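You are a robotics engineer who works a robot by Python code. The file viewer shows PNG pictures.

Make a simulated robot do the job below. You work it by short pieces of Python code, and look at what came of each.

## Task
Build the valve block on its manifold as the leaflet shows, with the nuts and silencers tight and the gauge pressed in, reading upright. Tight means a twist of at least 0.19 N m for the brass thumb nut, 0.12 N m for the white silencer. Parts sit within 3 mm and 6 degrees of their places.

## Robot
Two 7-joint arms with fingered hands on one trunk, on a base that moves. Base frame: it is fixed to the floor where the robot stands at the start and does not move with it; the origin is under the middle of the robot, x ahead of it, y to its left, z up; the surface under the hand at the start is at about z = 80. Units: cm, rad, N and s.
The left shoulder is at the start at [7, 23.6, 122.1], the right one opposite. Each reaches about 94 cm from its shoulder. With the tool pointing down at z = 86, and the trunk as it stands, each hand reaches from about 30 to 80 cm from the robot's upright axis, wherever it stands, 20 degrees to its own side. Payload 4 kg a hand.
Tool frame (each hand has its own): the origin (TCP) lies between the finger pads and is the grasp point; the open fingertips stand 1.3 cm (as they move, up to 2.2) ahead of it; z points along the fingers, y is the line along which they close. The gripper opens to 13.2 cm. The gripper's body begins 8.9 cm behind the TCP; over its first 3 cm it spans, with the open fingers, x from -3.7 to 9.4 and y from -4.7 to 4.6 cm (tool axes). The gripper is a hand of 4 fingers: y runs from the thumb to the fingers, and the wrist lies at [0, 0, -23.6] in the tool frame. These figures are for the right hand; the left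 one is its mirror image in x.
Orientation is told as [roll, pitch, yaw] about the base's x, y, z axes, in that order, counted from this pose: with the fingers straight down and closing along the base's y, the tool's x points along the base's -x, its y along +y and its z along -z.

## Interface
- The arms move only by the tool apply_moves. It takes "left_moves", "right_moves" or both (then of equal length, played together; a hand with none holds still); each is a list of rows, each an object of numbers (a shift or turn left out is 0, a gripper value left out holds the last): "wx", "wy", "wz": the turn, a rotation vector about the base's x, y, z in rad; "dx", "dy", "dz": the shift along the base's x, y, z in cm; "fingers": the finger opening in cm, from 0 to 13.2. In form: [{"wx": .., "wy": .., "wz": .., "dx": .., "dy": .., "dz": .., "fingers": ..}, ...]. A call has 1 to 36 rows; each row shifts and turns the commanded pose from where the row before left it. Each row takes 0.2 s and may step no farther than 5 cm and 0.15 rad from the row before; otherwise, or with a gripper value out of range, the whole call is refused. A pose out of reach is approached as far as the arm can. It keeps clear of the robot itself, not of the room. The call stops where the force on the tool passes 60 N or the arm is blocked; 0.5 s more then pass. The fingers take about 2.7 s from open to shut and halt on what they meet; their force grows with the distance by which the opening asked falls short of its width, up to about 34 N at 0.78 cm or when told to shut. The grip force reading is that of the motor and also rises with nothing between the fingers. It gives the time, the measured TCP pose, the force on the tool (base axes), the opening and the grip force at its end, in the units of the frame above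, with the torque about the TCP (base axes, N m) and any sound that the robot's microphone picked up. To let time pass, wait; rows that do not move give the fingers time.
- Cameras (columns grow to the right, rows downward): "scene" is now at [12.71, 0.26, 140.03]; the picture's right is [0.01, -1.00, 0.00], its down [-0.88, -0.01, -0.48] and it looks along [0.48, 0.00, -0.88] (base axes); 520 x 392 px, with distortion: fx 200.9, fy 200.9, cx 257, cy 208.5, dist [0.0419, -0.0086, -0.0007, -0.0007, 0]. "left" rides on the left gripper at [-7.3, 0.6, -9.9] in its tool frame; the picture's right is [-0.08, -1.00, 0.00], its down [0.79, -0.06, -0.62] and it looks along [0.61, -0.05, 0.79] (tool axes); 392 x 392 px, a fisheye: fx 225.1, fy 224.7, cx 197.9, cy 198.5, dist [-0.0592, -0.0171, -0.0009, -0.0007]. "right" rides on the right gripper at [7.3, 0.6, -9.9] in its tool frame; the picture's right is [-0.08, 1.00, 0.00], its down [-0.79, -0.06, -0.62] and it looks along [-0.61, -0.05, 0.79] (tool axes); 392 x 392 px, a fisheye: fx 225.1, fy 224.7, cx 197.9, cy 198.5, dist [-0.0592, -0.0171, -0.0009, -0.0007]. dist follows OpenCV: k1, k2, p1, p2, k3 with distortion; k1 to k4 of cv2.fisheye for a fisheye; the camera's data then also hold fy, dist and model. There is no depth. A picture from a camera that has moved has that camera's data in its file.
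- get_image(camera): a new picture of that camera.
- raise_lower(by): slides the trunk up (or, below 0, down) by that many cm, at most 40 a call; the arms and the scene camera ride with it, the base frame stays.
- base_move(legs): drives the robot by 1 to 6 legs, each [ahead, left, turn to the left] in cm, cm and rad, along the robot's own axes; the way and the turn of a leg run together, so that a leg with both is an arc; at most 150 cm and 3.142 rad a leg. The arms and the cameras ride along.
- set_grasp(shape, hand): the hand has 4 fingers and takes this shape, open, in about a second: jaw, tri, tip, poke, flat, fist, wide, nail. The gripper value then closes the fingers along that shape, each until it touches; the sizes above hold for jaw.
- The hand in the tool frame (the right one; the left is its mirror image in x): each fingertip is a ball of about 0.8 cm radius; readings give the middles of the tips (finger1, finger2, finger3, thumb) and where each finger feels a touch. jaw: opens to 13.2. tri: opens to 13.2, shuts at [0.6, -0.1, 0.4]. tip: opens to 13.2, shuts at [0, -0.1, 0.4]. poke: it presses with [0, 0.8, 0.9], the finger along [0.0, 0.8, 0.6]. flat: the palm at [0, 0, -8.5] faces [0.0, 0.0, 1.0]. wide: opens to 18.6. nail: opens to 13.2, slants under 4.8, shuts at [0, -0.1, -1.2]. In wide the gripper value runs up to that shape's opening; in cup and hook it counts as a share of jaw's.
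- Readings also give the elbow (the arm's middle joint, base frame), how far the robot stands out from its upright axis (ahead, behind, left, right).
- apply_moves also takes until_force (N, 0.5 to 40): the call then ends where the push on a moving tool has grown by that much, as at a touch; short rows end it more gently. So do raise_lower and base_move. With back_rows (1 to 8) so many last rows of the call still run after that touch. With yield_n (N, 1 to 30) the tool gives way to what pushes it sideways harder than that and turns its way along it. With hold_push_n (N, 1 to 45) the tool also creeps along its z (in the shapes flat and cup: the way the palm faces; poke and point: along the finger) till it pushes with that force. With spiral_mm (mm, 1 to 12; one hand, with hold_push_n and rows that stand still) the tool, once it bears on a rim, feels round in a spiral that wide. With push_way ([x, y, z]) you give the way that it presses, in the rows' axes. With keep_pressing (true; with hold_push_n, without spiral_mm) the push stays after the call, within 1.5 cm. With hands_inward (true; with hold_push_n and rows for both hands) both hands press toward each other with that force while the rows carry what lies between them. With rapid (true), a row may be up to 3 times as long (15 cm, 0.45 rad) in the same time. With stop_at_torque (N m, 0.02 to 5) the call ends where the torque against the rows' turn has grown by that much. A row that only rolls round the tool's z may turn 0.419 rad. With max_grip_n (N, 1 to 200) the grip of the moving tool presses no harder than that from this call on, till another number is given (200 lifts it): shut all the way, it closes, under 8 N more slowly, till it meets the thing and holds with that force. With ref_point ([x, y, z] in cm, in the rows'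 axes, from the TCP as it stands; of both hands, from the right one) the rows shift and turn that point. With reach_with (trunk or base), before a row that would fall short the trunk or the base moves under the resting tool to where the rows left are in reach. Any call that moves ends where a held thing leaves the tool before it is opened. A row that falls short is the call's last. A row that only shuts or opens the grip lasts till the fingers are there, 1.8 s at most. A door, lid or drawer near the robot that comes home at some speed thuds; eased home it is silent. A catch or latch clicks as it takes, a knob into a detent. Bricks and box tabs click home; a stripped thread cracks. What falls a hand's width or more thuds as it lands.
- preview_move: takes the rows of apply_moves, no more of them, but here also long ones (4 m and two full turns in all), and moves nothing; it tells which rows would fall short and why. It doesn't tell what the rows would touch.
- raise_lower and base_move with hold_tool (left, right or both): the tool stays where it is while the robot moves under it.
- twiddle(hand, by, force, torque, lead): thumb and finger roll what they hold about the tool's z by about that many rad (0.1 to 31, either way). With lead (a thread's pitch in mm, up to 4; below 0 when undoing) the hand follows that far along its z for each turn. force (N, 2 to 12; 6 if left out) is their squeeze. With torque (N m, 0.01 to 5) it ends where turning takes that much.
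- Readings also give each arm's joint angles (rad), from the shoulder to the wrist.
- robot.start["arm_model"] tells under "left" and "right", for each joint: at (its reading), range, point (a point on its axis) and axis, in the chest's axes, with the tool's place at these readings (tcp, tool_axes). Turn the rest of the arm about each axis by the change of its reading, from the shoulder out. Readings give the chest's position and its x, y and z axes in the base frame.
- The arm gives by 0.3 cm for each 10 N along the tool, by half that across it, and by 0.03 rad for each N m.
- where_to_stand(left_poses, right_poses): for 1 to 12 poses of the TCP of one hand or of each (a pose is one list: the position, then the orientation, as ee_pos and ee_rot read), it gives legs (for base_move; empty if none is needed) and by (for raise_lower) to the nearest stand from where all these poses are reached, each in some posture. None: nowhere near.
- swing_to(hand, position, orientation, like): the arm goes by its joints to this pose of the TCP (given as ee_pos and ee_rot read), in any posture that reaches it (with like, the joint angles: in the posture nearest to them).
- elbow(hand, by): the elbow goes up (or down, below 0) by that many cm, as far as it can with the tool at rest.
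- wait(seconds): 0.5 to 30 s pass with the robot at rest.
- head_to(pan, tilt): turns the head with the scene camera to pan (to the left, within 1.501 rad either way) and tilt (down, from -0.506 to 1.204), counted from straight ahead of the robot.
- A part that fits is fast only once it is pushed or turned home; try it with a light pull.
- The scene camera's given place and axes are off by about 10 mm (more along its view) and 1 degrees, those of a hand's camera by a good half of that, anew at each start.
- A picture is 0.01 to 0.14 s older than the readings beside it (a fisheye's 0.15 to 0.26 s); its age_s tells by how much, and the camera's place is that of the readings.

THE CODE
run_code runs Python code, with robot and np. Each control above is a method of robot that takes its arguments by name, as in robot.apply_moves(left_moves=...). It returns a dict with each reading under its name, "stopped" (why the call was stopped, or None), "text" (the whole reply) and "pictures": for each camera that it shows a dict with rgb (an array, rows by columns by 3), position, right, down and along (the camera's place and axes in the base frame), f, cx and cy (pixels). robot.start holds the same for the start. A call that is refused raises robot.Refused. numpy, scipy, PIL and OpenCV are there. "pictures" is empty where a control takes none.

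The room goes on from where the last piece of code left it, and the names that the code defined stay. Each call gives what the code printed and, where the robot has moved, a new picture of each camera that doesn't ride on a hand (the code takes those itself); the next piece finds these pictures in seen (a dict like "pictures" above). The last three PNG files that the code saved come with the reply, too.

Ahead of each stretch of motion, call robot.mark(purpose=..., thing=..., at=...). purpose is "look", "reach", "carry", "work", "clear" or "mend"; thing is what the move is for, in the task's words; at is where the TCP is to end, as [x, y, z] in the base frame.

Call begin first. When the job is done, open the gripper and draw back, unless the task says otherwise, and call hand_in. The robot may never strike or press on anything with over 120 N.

Request:
begin()

```text
The code runs in /workdir/runs/start0.
t: 0.0
left_ee_pos: [39.66, 44.28, 106.54]
left_ee_rot: [-0.002, 0.001, 0.0]
left_wrist_force: [0.3, 0.4, -0.4]
left_ft_torque: [0.01, -0.01, 0.0]
left_opening: 13.18
left_gripper_force: 0.0
left_shape: jaw
left_fingertips: [[-2.23, 7.43, 0.51], [-0.01, 7.47, 0.5], [2.27, 7.35, 0.46], [0.0, -7.62, 0.35]]
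left_joint angles: [-0.073, 2.155, 0.168, 2.077, -1.323, 0.538, -2.494]
left_elbow: [11.43, 52.35, 141.32]
right_ee_pos: [52.16, -2.11, 114.46]
right_ee_rot: [0.0, 0.0, -0.001]
right_wrist_force: [0.2, -0.3, -0.7]
right_ft_torque: [0.01, 0.0, 0.01]
right_opening: 13.17
right_gripper_force: 0.0
right_shape: jaw
right_fingertips: [[2.33, 7.45, 0.45], [0.0, 7.44, 0.51], [-2.29, 7.38, 0.51], [-0.05, -7.52, 0.39]]
right_joint angles: [2.292, 0.145, -1.894, 1.468, -1.461, 0.726, 1.246]
right_elbow: [33.86, -25.67, 144.26]
trunk travel left (down, up): [-70.0, 24.0]
robot x, y, heading: [-0.05, -0.01, -0.0]
stands out: [57.4, 28.8, 60.9, 32.7]
chest position: [0.36, 0.3, 121.95]
chest axes: [[1.0, 0.0, -0.003], [0.0, 1.0, -0.0016], [0.003, 0.0016, 1.0]]
head pan, tilt: [0.005, 1.063]
at 0 s; pictures: scene
```

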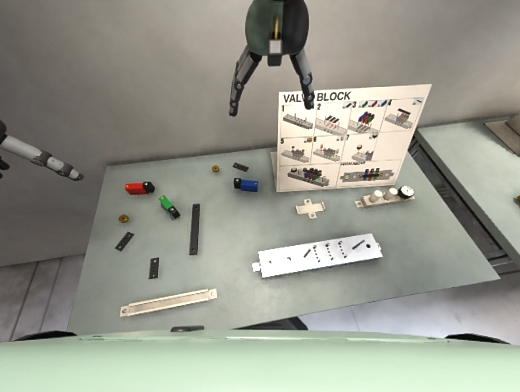

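```python
import numpy as np, cv2, json
from PIL import Image
print(robot.start.keys())
print(robot.start['arm_model'])
def save(im,name,s=2,crop=None):
    a=im['rgb'] if isinstance(im,dict) else im
    if crop: a=a[crop[1]:crop[3],crop[0]:crop[2]]
    a=cv2.resize(a,None,fx=s,fy=s,interpolation=cv2.INTER_CUBIC)
    Image.fromarray(a).save(name)
r=robot.get_image(camera='scene'); print(r.keys(), r['text'])
S0=r['pictures']['scene']; print({k:v for k,v in S0.items() if k!='rgb'})
R0=robot.get_image(camera='right')['pictures']['right']
L0=robot.get_image(camera='left')['pictures']['left']
save(S0,'s.png',3); save(R0,'r.png',3); save(L0,'l.png',2)
```

```text
dict_keys(['stopped', 'text', 't', 'left_ee_pos', 'left_ee_rot', 'left_wrist_force', 'left_ft_torque', 'left_opening', 'left_gripper_force', 'left_shape', 'left_fingertips', 'left_joint angles', 'left_elbow', 'right_ee_pos', 'right_ee_rot', 'right_wrist_force', 'right_ft_torque', 'right_opening', 'right_gripper_force', 'right_shape', 'right_fingertips', 'right_joint angles', 'right_elbow', 'trunk travel left (down, up)', 'robot x, y, heading', 'stands out', 'chest position', 'chest axes', 'head pan, tilt', 'pictures', 'arm_model'])
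{'left': {'at': [-0.0733, 2.15513, 0.16703, 2.07729, -1.32331, 0.53704, -2.49355], 'range': [[-1.15192, 2.96706], [-0.40143, 2.56563], [-2.56563, 2.56563], [0.03491, 2.51327], [-1.46608, 1.46608], [-2.00713, 2.00713], [-3.00197, 3.00197]], 'point': [[6.64, 16.03, 0.07], [6.64, 23.35, 0.09], [7.04, 32.04, 5.83], [11.1, 52.01, 19.46], [36.53, 40.58, 15.27], [38.99, 43.8, 8.54], [39.02, 43.81, 3.05]], 'axis': [[0.0, -1.0, -0.0016], [0.9975, 0.0001, -0.0703], [-0.0388, -0.8332, -0.5516], [0.108, 0.5452, -0.8313], [-0.5159, -0.6841, -0.5157], [-0.7975, 0.6034, -0.0026], [-0.005, -0.0023, 1.0]], 'slides': [False, False, False, False, False, False, False], 'tcp': [39.11, 43.85, -15.09], 'tool_axes': [[-1.0, -0.0003, -0.005], [-0.0003, 1.0, 0.0023], [0.005, 0.0023, -1.0]]}, 'right': {'at': [2.29144, 0.14416, -1.89403, 1.46747, -1.46032, 0.72536, 1.24634], 'range': [[-1.15192, 2.96706], [-0.40143, 2.56563], [-2.56563, 2.56563], [0.03491, 2.51327], [-1.46608, 1.46608], [-2.00713, 2.00713], [-3.00197, 3.00197]], 'point': [[6.64, -16.42, 0.02], [6.64, -23.75, 0.01], [14.37, -25.26, 6.83], [33.38, -25.83, 22.3], [46.45, -0.85, 22.2], [51.41, -2.49, 16.35], [51.44, -2.48, 10.85]], 'axis': [[0.0, -1.0, -0.0016], [0.662, 0.0012, -0.7495], [0.7417, -0.1447, 0.6549], [-0.5935, 0.3132, 0.7414], [0.7055, -0.2408, 0.6665], [0.3194, 0.9476, 0.0042], [0.0054, 0.0026, -1.0]], 'slides': [False, False, False, False, False, False, False], 'tcp': [51.54, -2.43, -7.28], 'tool_axes': [[-1.0, 0.0006, -0.0054], [0.0006, 1.0, 0.0026], [0.0054, 0.0026, -1.0]]}}
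dict_keys(['stopped', 'text', 'taken', 'pictures']) taken
{'position': array([ 12.71,   0.26, 140.03]), 'right': array([ 0.0051, -1.    ,  0.0016]), 'down': array([-0.8752, -0.0052, -0.4837]), 'along': array([ 0.4837,  0.0011, -0.8752]), 'f': 200.9, 'cx': 257.0, 'cy': 208.5, 'fy': 200.9, 'dist': array([ 0.0419, -0.0086, -0.0007, -0.0007,  0.    ]), 'model': 'radial', 'age_s': 0.021}
at 0 s; pictures: s.png, r.png, l.png
```

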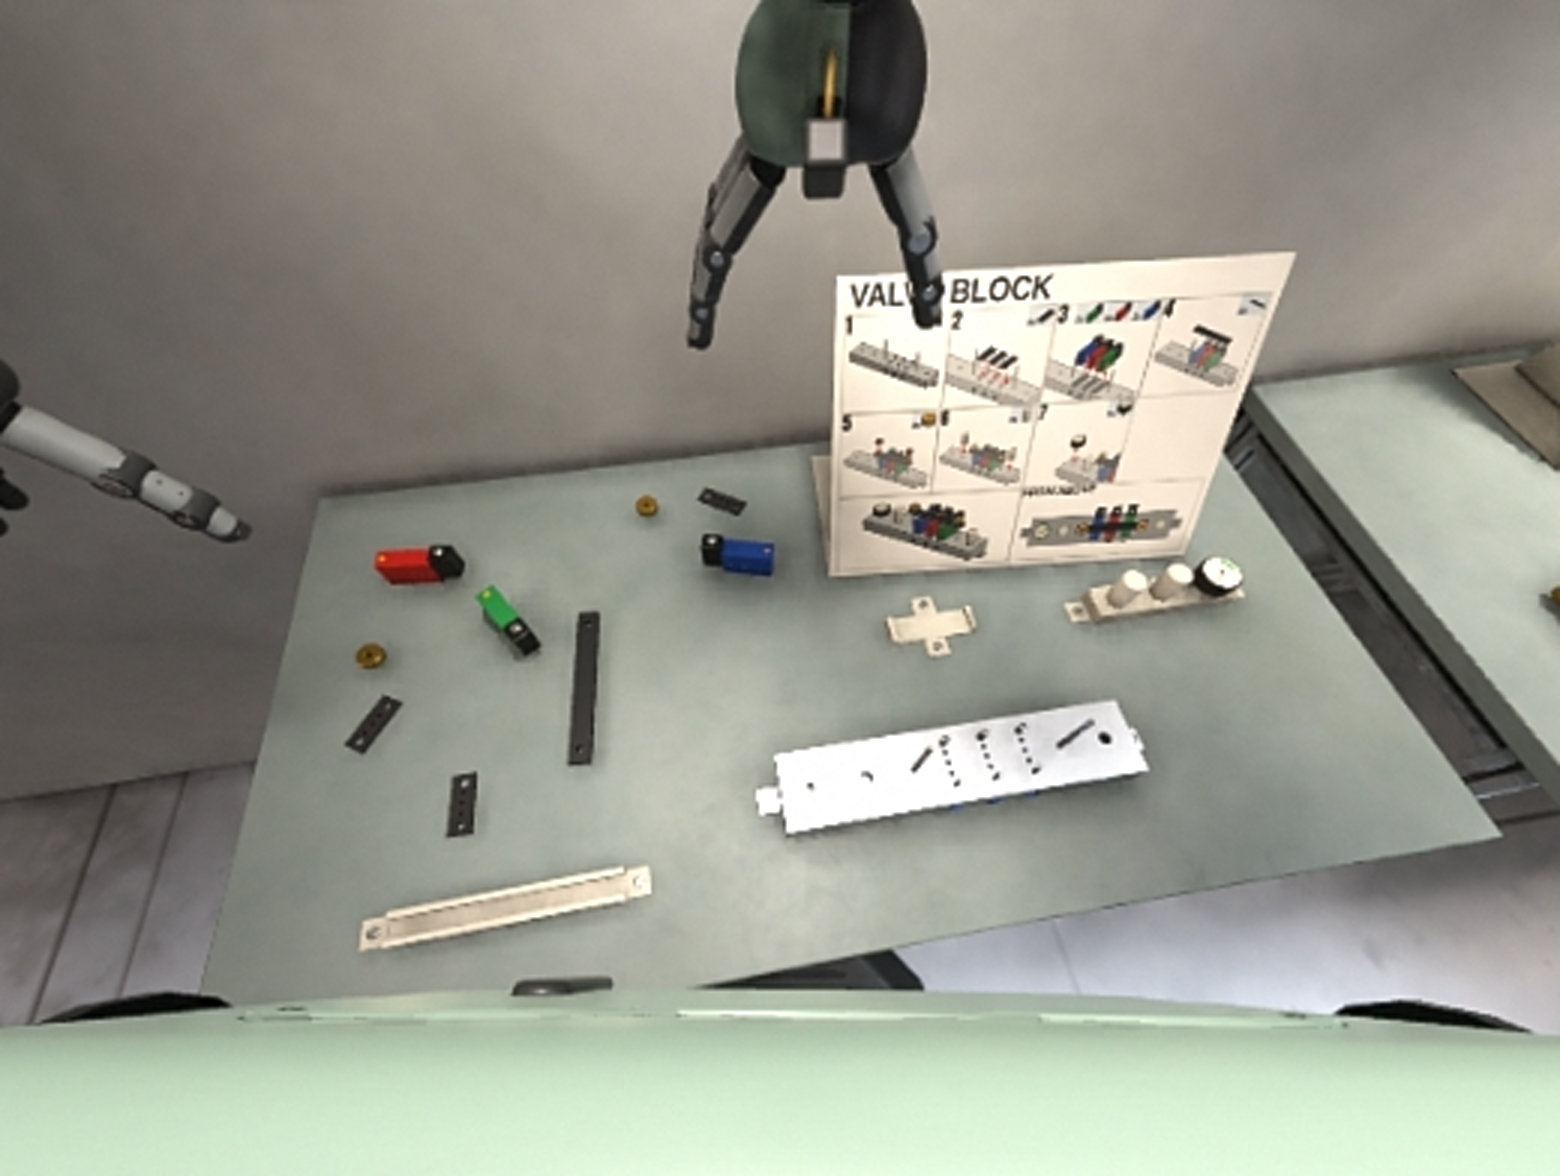

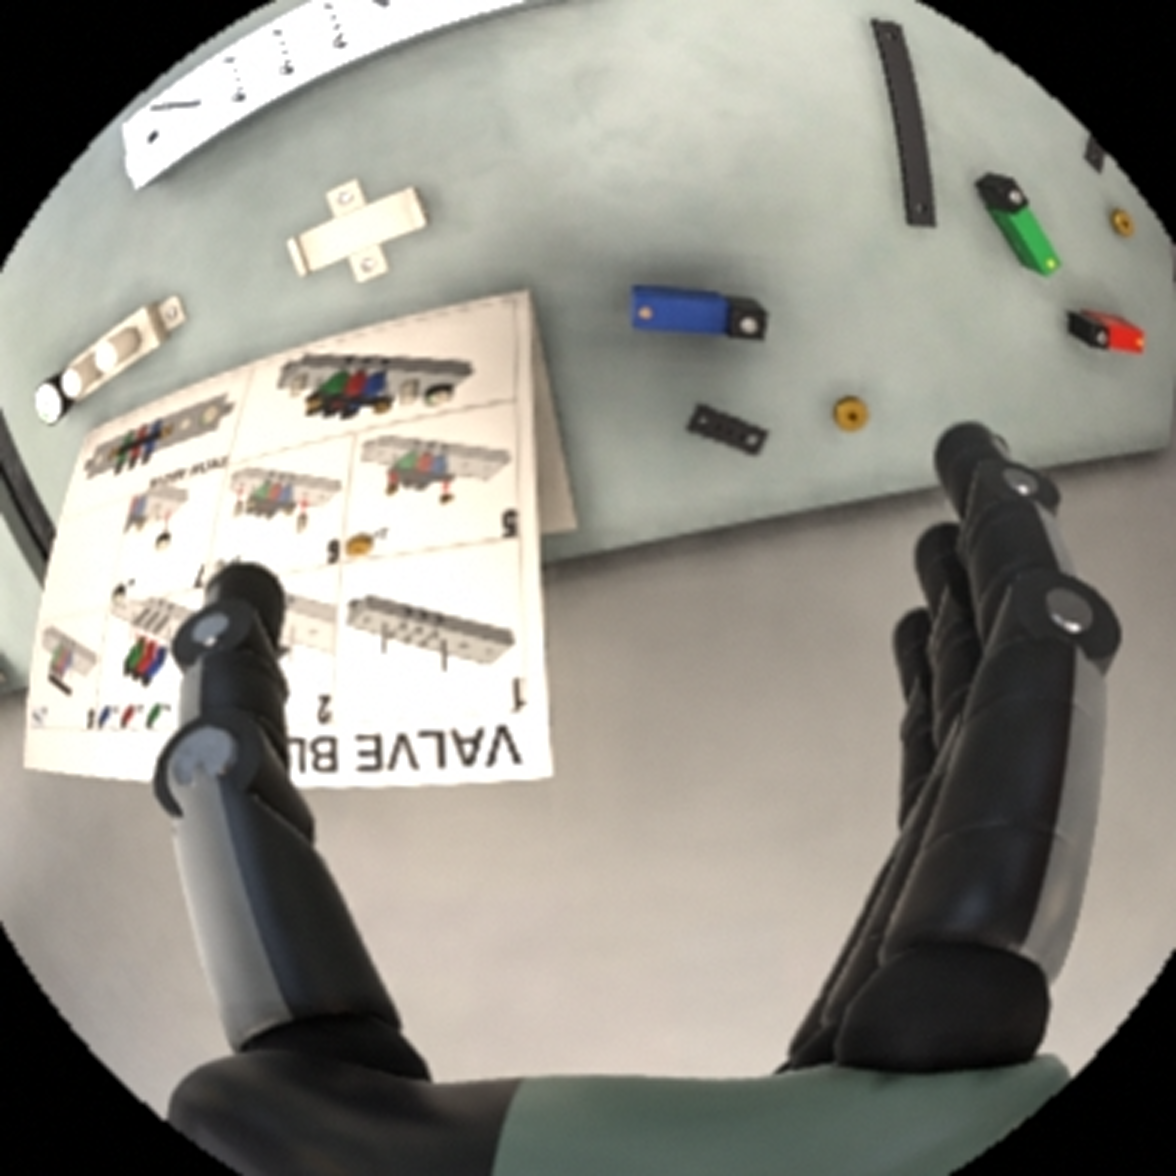

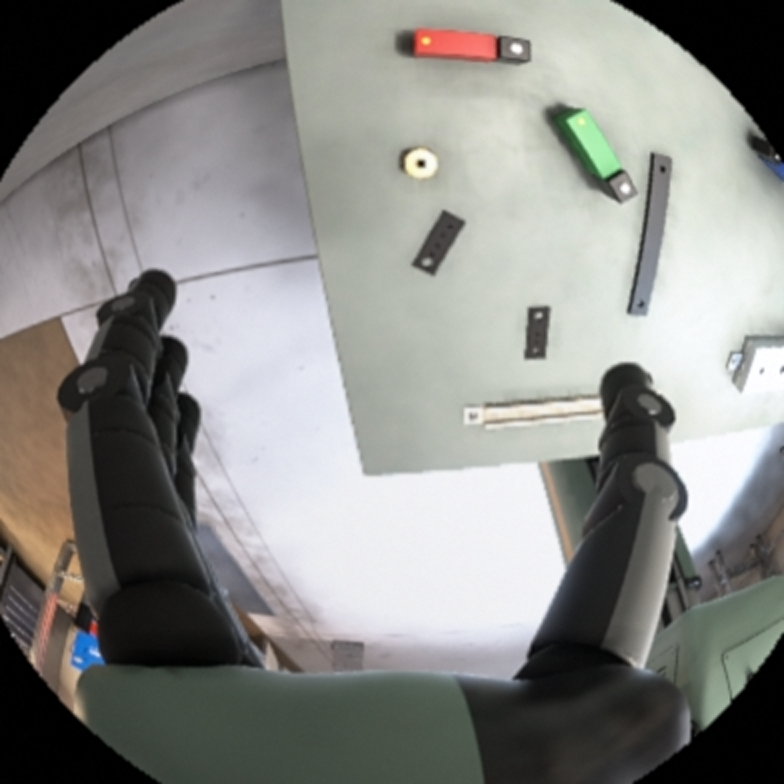

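```python
def avg(cam,n=6):
    ps=[robot.get_image(camera=cam)['pictures'][cam] for i in range(n)]
    p=dict(ps[-1]); p['rgb']=np.clip(np.mean([q['rgb'].astype(float) for q in ps],0)+.5,0,255).astype(np.uint8); return p
S0=avg('scene',10); R0=avg('right',8); L0=avg('left',8)
print({k:v for k,v in R0.items() if k!='rgb'})
def proj(c,P):
    P=np.atleast_2d(np.array(P,float)); d=P-c['position']
    X=np.stack([d@c['right'],d@c['down'],d@c['along']],1)
    k=c['dist']
    if c['model']=='radial':
        x=X[:,0]/X[:,2]; y=X[:,1]/X[:,2]; r2=x*x+y*y
        f=1+k[0]*r2+k[1]*r2**2+k[4]*r2**3
        xd=x*f+2*k[2]*x*y+k[3]*(r2+2*x*x); yd=y*f+k[2]*(r2+2*y*y)+2*k[3]*x*y
    else:
        r=np.hypot(X[:,0],X[:,1])+1e-12; th=np.arctan2(r,X[:,2])
        td=th*(1+k[0]*th**2+k[1]*th**4+k[2]*th**6+k[3]*th**8)
        xd=td*X[:,0]/r; yd=td*X[:,1]/r
    return np.stack([c['f']*xd+c['cx'],c['fy']*yd+c['cy']],1)
def ray(c,uv):
    uv=np.atleast_2d(np.array(uv,float)); k=c['dist']
    xd=(uv[:,0]-c['cx'])/c['f']; yd=(uv[:,1]-c['cy'])/c['fy']
    if c['model']=='radial':
        x=xd.copy(); y=yd.copy()
        for i in range(30):
            r2=x*x+y*y; f=1+k[0]*r2+k[1]*r2**2+k[4]*r2**3
            x,y=(xd-2*k[2]*x*y-k[3]*(r2+2*x*x))/f,(yd-k[2]*(r2+2*y*y)-2*k[3]*x*y)/f
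        X=np.stack([x,y,np.ones_like(x)],1)
    else:
        td=np.hypot(xd,yd)+1e-12; th=td.copy()
        for i in range(40): th=td/(1+k[0]*th**2+k[1]*th**4+k[2]*th**6+k[3]*th**8)
        X=np.stack([np.sin(th)*xd/td,np.sin(th)*yd/td,np.cos(th)],1)
    D=X[:,:1]*c['right']+X[:,1:2]*c['down']+X[:,2:]*c['along']
    return D/np.linalg.norm(D,axis=1,keepdims=True)
def onz(c,uv,z):
    D=ray(c,uv); t=(z-c['position'][2])/D[:,2]
    return c['position']+D*t[:,None]
def tri(obs):
    A=np.zeros((3,3)); b=np.zeros(3)
    for c,uv in obs:
        d=ray(c,uv)[0]; M=np.eye(3)-np.outer(d,d); A+=M; b+=M@c['position']
    P=np.linalg.solve(A,b)
    return P,[np.round(proj(c,P)[0]-uv,1) for c,uv in obs]
save(S0,'s.png',8,(270,78,440,200)); save(S0,'s2.png',8,(245,175,425,290))
save(np.ascontiguousarray(R0['rgb'][::-1,::-1]),'r.png',7,(200,125,392,305))
```

```text
{'position': array([ 44.79,  -1.48, 124.18]), 'right': array([ 7.810e-02,  9.969e-01, -2.000e-04]), 'down': array([ 0.7856, -0.0614,  0.6157]), 'along': array([ 0.6138, -0.0482, -0.788 ]), 'f': 225.1, 'cx': 197.9, 'cy': 198.5, 'fy': 224.7, 'dist': array([-0.0592, -0.0171, -0.0009, -0.0007]), 'model': 'fisheye', 'age_s': 0.224}
at 0 s; pictures: s.png, s2.png, r.png
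```

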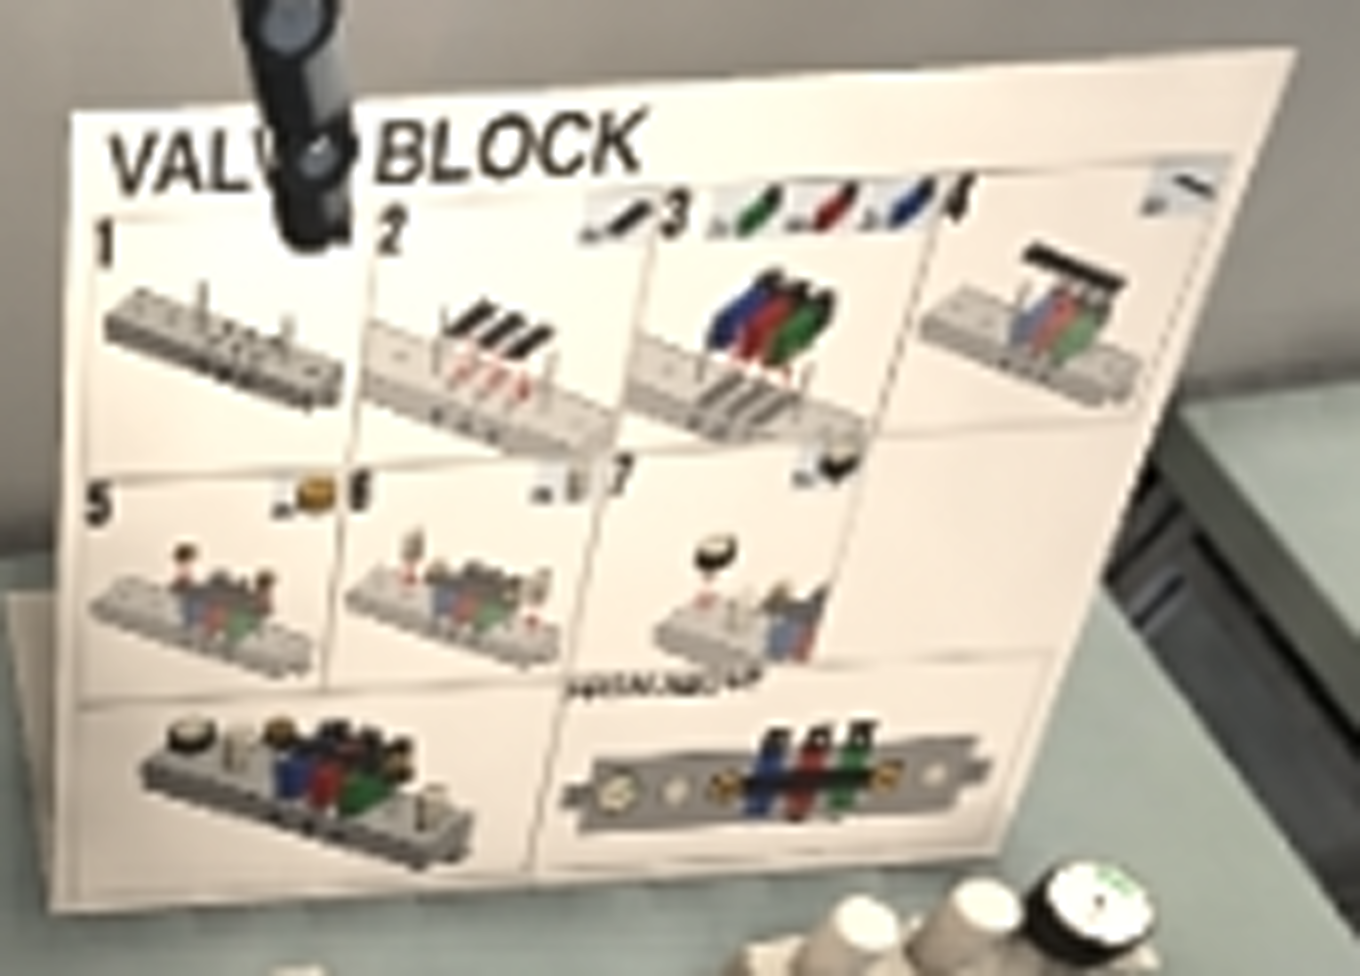

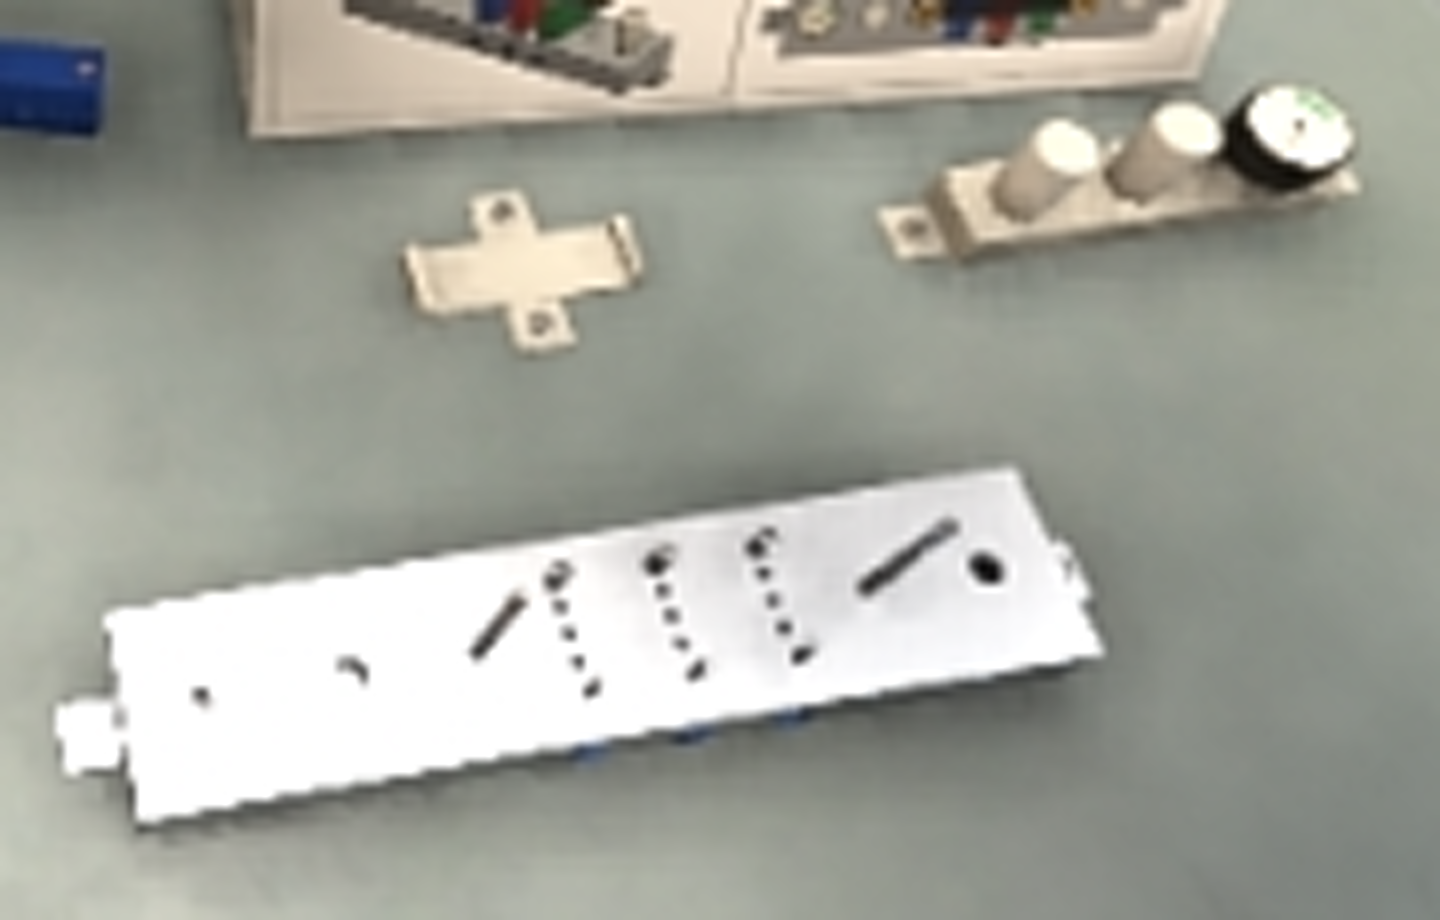

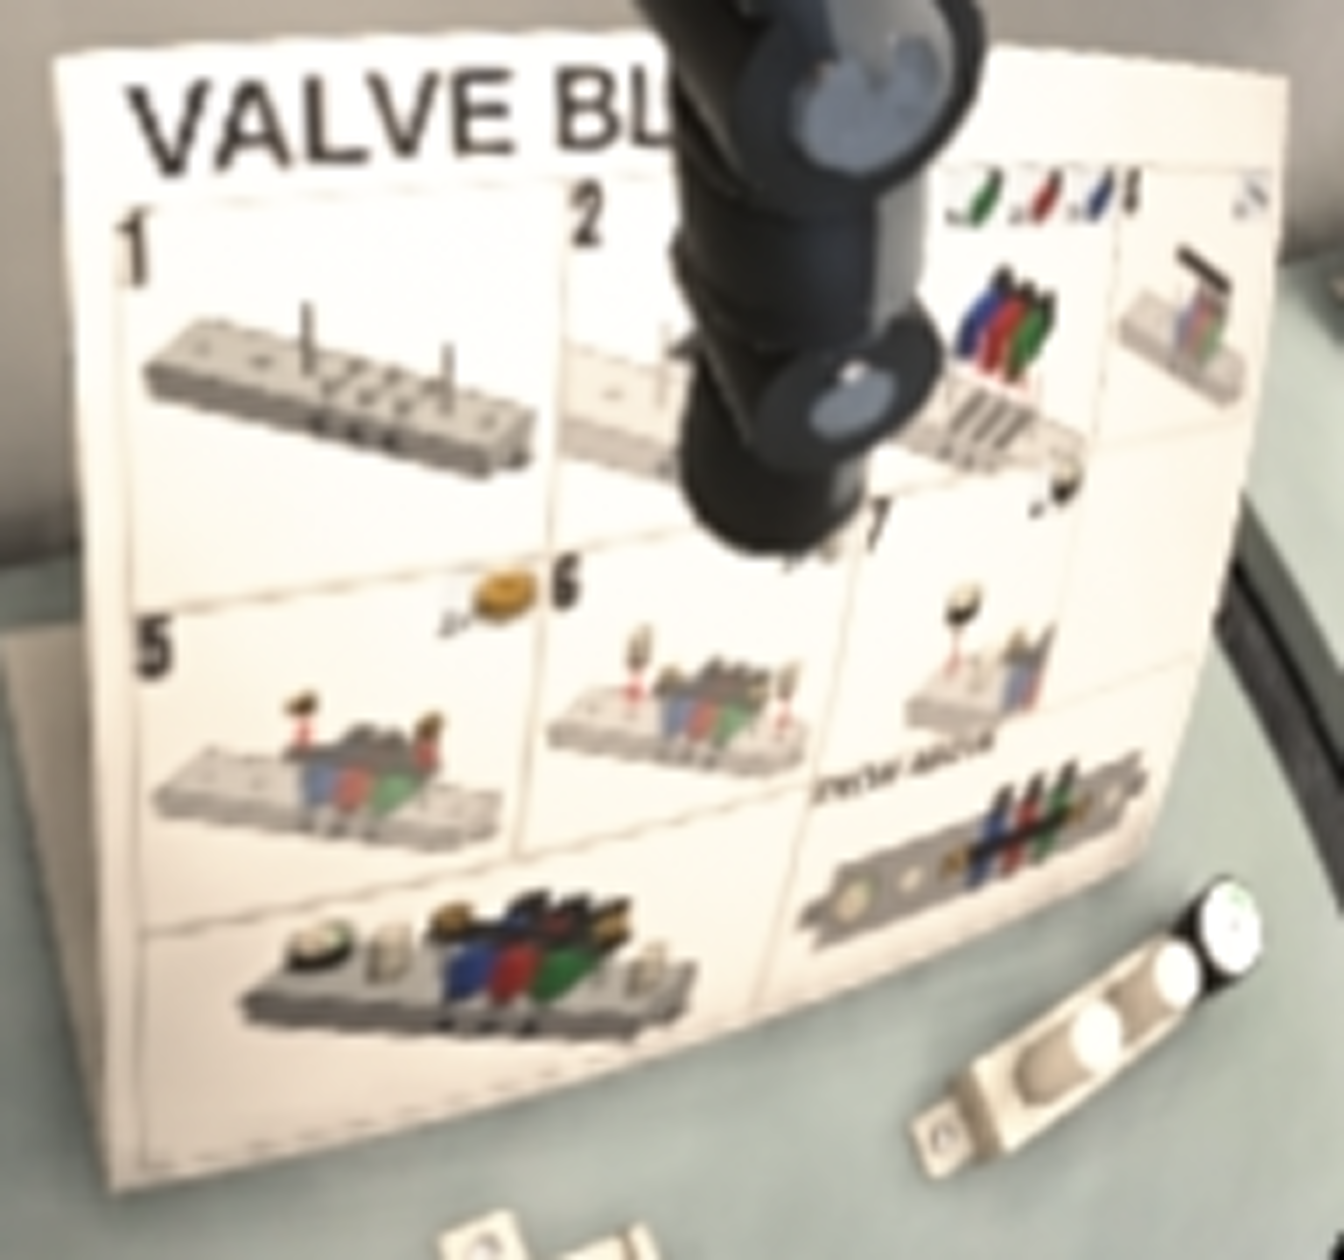

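```python
def ortho(c,x0,x1,y0,y1,z,res=0.05,grid=None):
    xs=np.arange(x1,x0,-res); ys=np.arange(y1,y0,-res)
    X,Y=np.meshgrid(xs,ys,indexing='ij')
    P=np.stack([X.ravel(),Y.ravel(),np.full(X.size,z)],1)
    uv=proj(c,P).reshape(X.shape+(2,)).astype(np.float32)
    a=cv2.remap(c['rgb'],uv[...,0],uv[...,1],cv2.INTER_CUBIC)
    if grid:
        a=a.copy()
        for x in np.arange(np.ceil(x0/grid)*grid,x1,grid):
            r=int(round((x1-x)/res)); cv2.line(a,(0,r),(12,r),(255,0,0),1); cv2.putText(a,'%g'%x,(14,r+4),0,0.45,(255,0,0),1)
            for y in np.arange(np.ceil(y0/grid)*grid,y1,grid):
                cc=int(round((y1-y)/res)); cv2.drawMarker(a,(cc,r),(255,0,0),cv2.MARKER_CROSS,5,1)
        for y in np.arange(np.ceil(y0/grid)*grid,y1,grid):
            cc=int(round((y1-y)/res)); cv2.line(a,(cc,0),(cc,12),(255,0,0),1); cv2.putText(a,'%g'%y,(cc-10,26),0,0.45,(255,0,0),1)
    return a
for n,c in (('s',S0),('r',R0),('l',L0)):
    Image.fromarray(ortho(c,10,72,-55,52,80,0.075,5)).save(n+'.png')
```

```text
at 0 s; pictures: s.png, r.png, l.png
```

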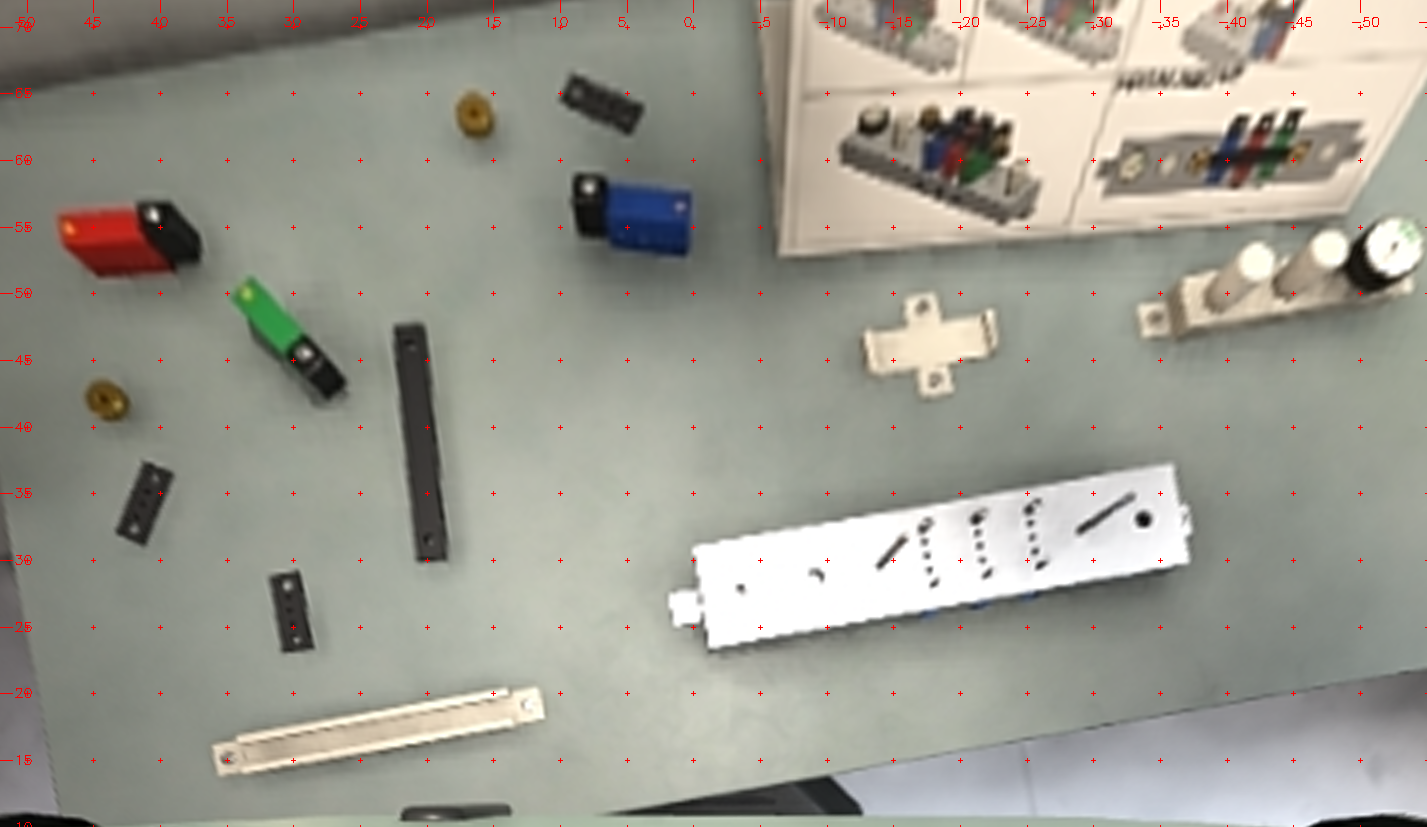

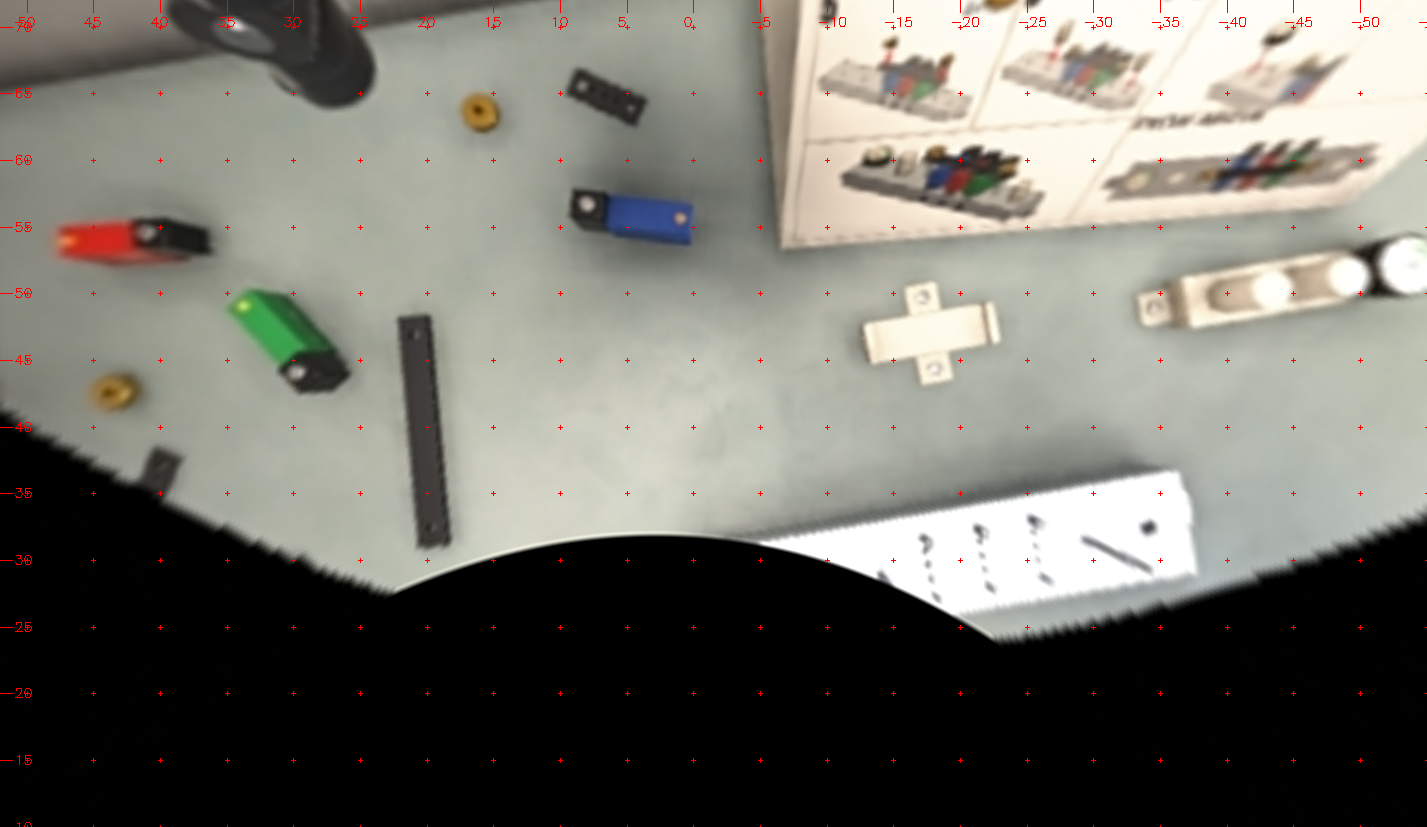

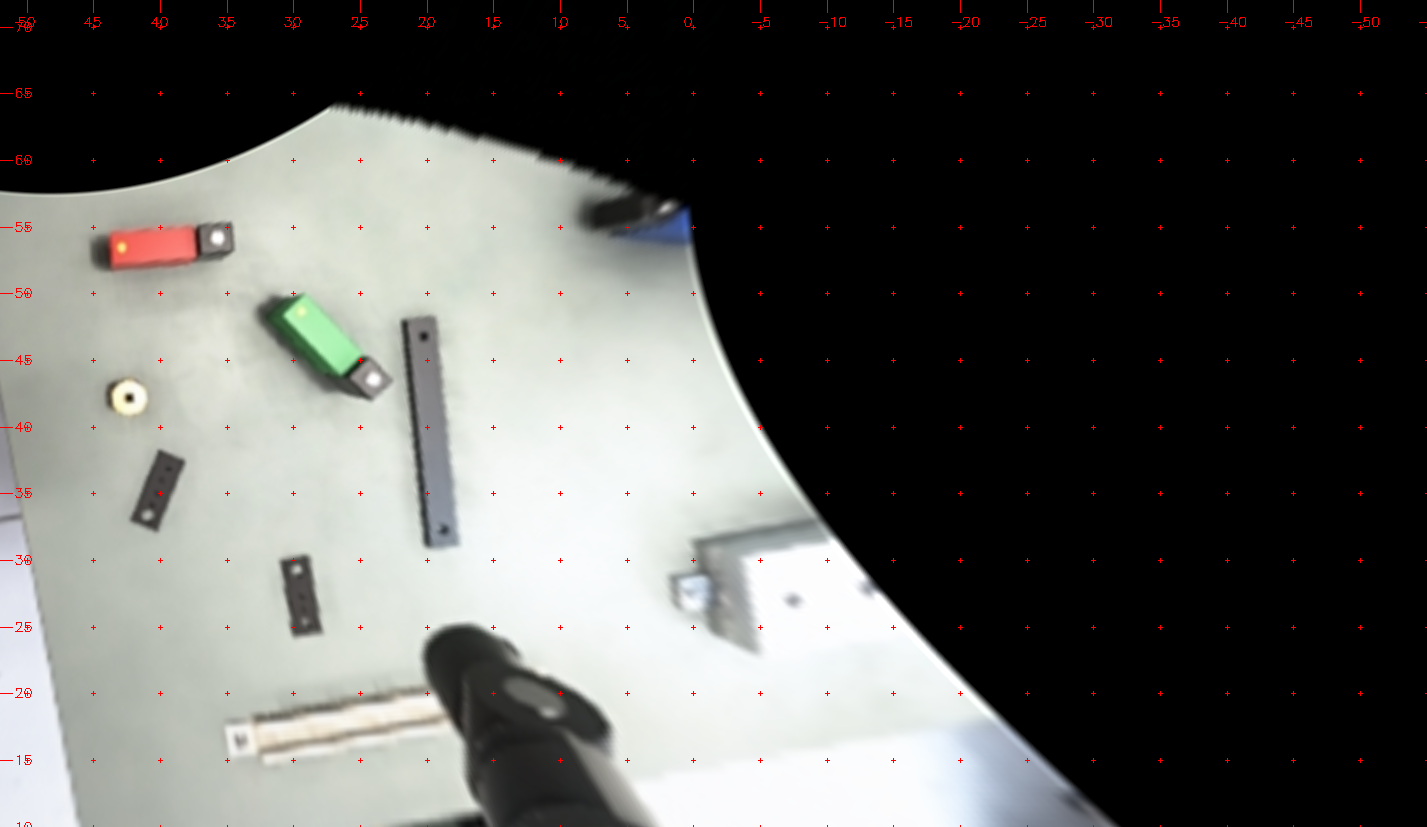

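```python
from scipy.spatial.transform import Rotation as Rot, Slerp
RB=np.diag([-1.,1,-1])
def Rof(rpy): return Rot.from_euler('xyz',rpy).as_matrix()@RB
d2r=np.pi/180
def test(hand,poses):
    for p in poses:
        r=robot.where_to_stand(**{hand+'_poses':[[p[0],p[1],p[2],0,0,p[3]*d2r]]})
        print(hand,p,r['text'][:200].replace('\n',' | '))
test('left',[(29,-17,84,9),(30,-21,84,9),(30.5,-24.5,84,9),(30,-21,84,-171),(30,-21,88,99),(30,-21,88,-81),(35,41,80.5,157),(35,41,80.5,-23),(27,29.5,80.5,8),(54,41,83,-85),(54,41,83,95),(46,30,83,-133),(46,30,83,47),(65,6.5,80.5,69),(65,6.5,80.5,-111)])
test('right',[(29,-17,84,9),(30,-21,84,9),(30.5,-24.5,84,9),(30,-21,84,-171),(30,-21,88,99),(30,-21,88,-81),(65,6.5,80.5,69),(65,6.5,80.5,-111),(55,4,83,85),(63,16,80.5,45),(39.5,20,80.5,4),(27,29.5,80.5,8),(46,30,83,47),(35,41,80.5,157),(27,-3,88,9),(48,-47,86,9)])
```

```text
left (29, -17, 84, 9) legs: [] | by: 0.0
left (30, -21, 84, 9) legs: [[-7.5, 0.0, 0.0]] | by: 0.0
left (30.5, -24.5, 84, 9) legs: [[0.0, -7.5, 0.0]] | by: 0.0
left (30, -21, 84, -171) legs: [[-7.5, 0.0, 0.0]] | by: 0.0
left (30, -21, 88, 99) legs: [[0.0, -7.5, 0.0]] | by: 0.0
left (30, -21, 88, -81) legs: [[-7.5, 0.0, 0.0]] | by: 0.0
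left (35, 41, 80.5, 157) legs: [] | by: 0.0
left (35, 41, 80.5, -23) legs: [] | by: 0.0
left (27, 29.5, 80.5, 8) legs: [] | by: 0.0
left (54, 41, 83, -85) legs: [] | by: 0.0
left (54, 41, 83, 95) legs: [] | by: 0.0
left (46, 30, 83, -133) legs: [] | by: 0.0
left (46, 30, 83, 47) legs: [] | by: 0.0
left (65, 6.5, 80.5, 69) legs: [[7.5, 0.0, 0.0]] | by: 0.0
left (65, 6.5, 80.5, -111) legs: [[7.5, 0.0, 0.0]] | by: 0.0
right (29, -17, 84, 9) legs: [] | by: 10.0
right (30, -21, 84, 9) legs: [] | by: 0.0
right (30.5, -24.5, 84, 9) legs: [] | by: 0.0
right (30, -21, 84, -171) legs: [] | by: 10.0
right (30, -21, 88, 99) legs: [] | by: 10.0
right (30, -21, 88, -81) legs: [] | by: 10.0
right (65, 6.5, 80.5, 69) legs: [[15.0, 0.0, 0.0]] | by: 0.0
right (65, 6.5, 80.5, -111) legs: [[15.0, 0.0, 0.0]] | by: 0.0
right (55, 4, 83, 85) legs: [] | by: -10.0
right (63, 16, 80.5, 45) legs: [[7.5, 7.5, 0.0], [0.0, 0.0, 0.262]] | by: 0.0
right (39.5, 20, 80.5, 4) legs: [] | by: 0.0
right (27, 29.5, 80.5, 8) legs: [[-7.5, 15.0, 0.0]] | by: 0.0
right (46, 30, 83, 47) legs: [[0.0, 7.5, 0.0], [0.0, 0.0, 0.262]] | by: 0.0
right (35, 41, 80.5, 157) legs: [[0.0, 7.5, 0.0], [0.0, 0.0, 0.524]] | by: 0.0
right (27, -3, 88, 9) legs: [] | by: 0.0
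right (48, -47, 86, 9) legs: [] | by: 0.0
at 0 s; pictures: scene
```

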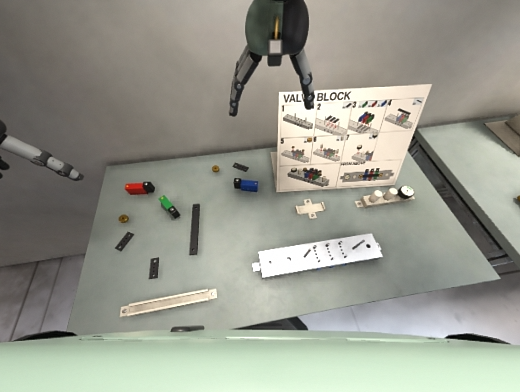

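```python
def tile(ims,cols):
    h=max(i.shape[0] for i in ims); w=max(i.shape[1] for i in ims)
    rows=(len(ims)+cols-1)//cols; o=np.zeros((rows*(h+4),cols*(w+4),3),np.uint8)
    for k,i in enumerate(ims): o[(k//cols)*(h+4):(k//cols)*(h+4)+i.shape[0],(k%cols)*(w+4):(k%cols)*(w+4)+i.shape[1]]=i
    return o
def gam(a,g=0.6): return (255*(a/255.)**g).astype(np.uint8)
ims=[]
for (x,y),cs in (((64.5,6.5),(S0,R0)),((35,40.5),(S0,L0)),((27,29.7),(S0,L0))):
    for c in cs: ims.append(gam(ortho(c,x-4.5,x+4.5,y-4.5,y+4.5,80.2,0.022)))
Image.fromarray(tile([ims[i] for i in (0,2,4,1,3,5)],3)).save('g.png')
save(gam(S0['rgb'],0.8),'s.png',9,(115,155,270,260))
save(gam(L0['rgb'],0.8),'l.png',7,(190,5,392,200))
```

```text
at 0 s; pictures: g.png, s.png, l.png
```

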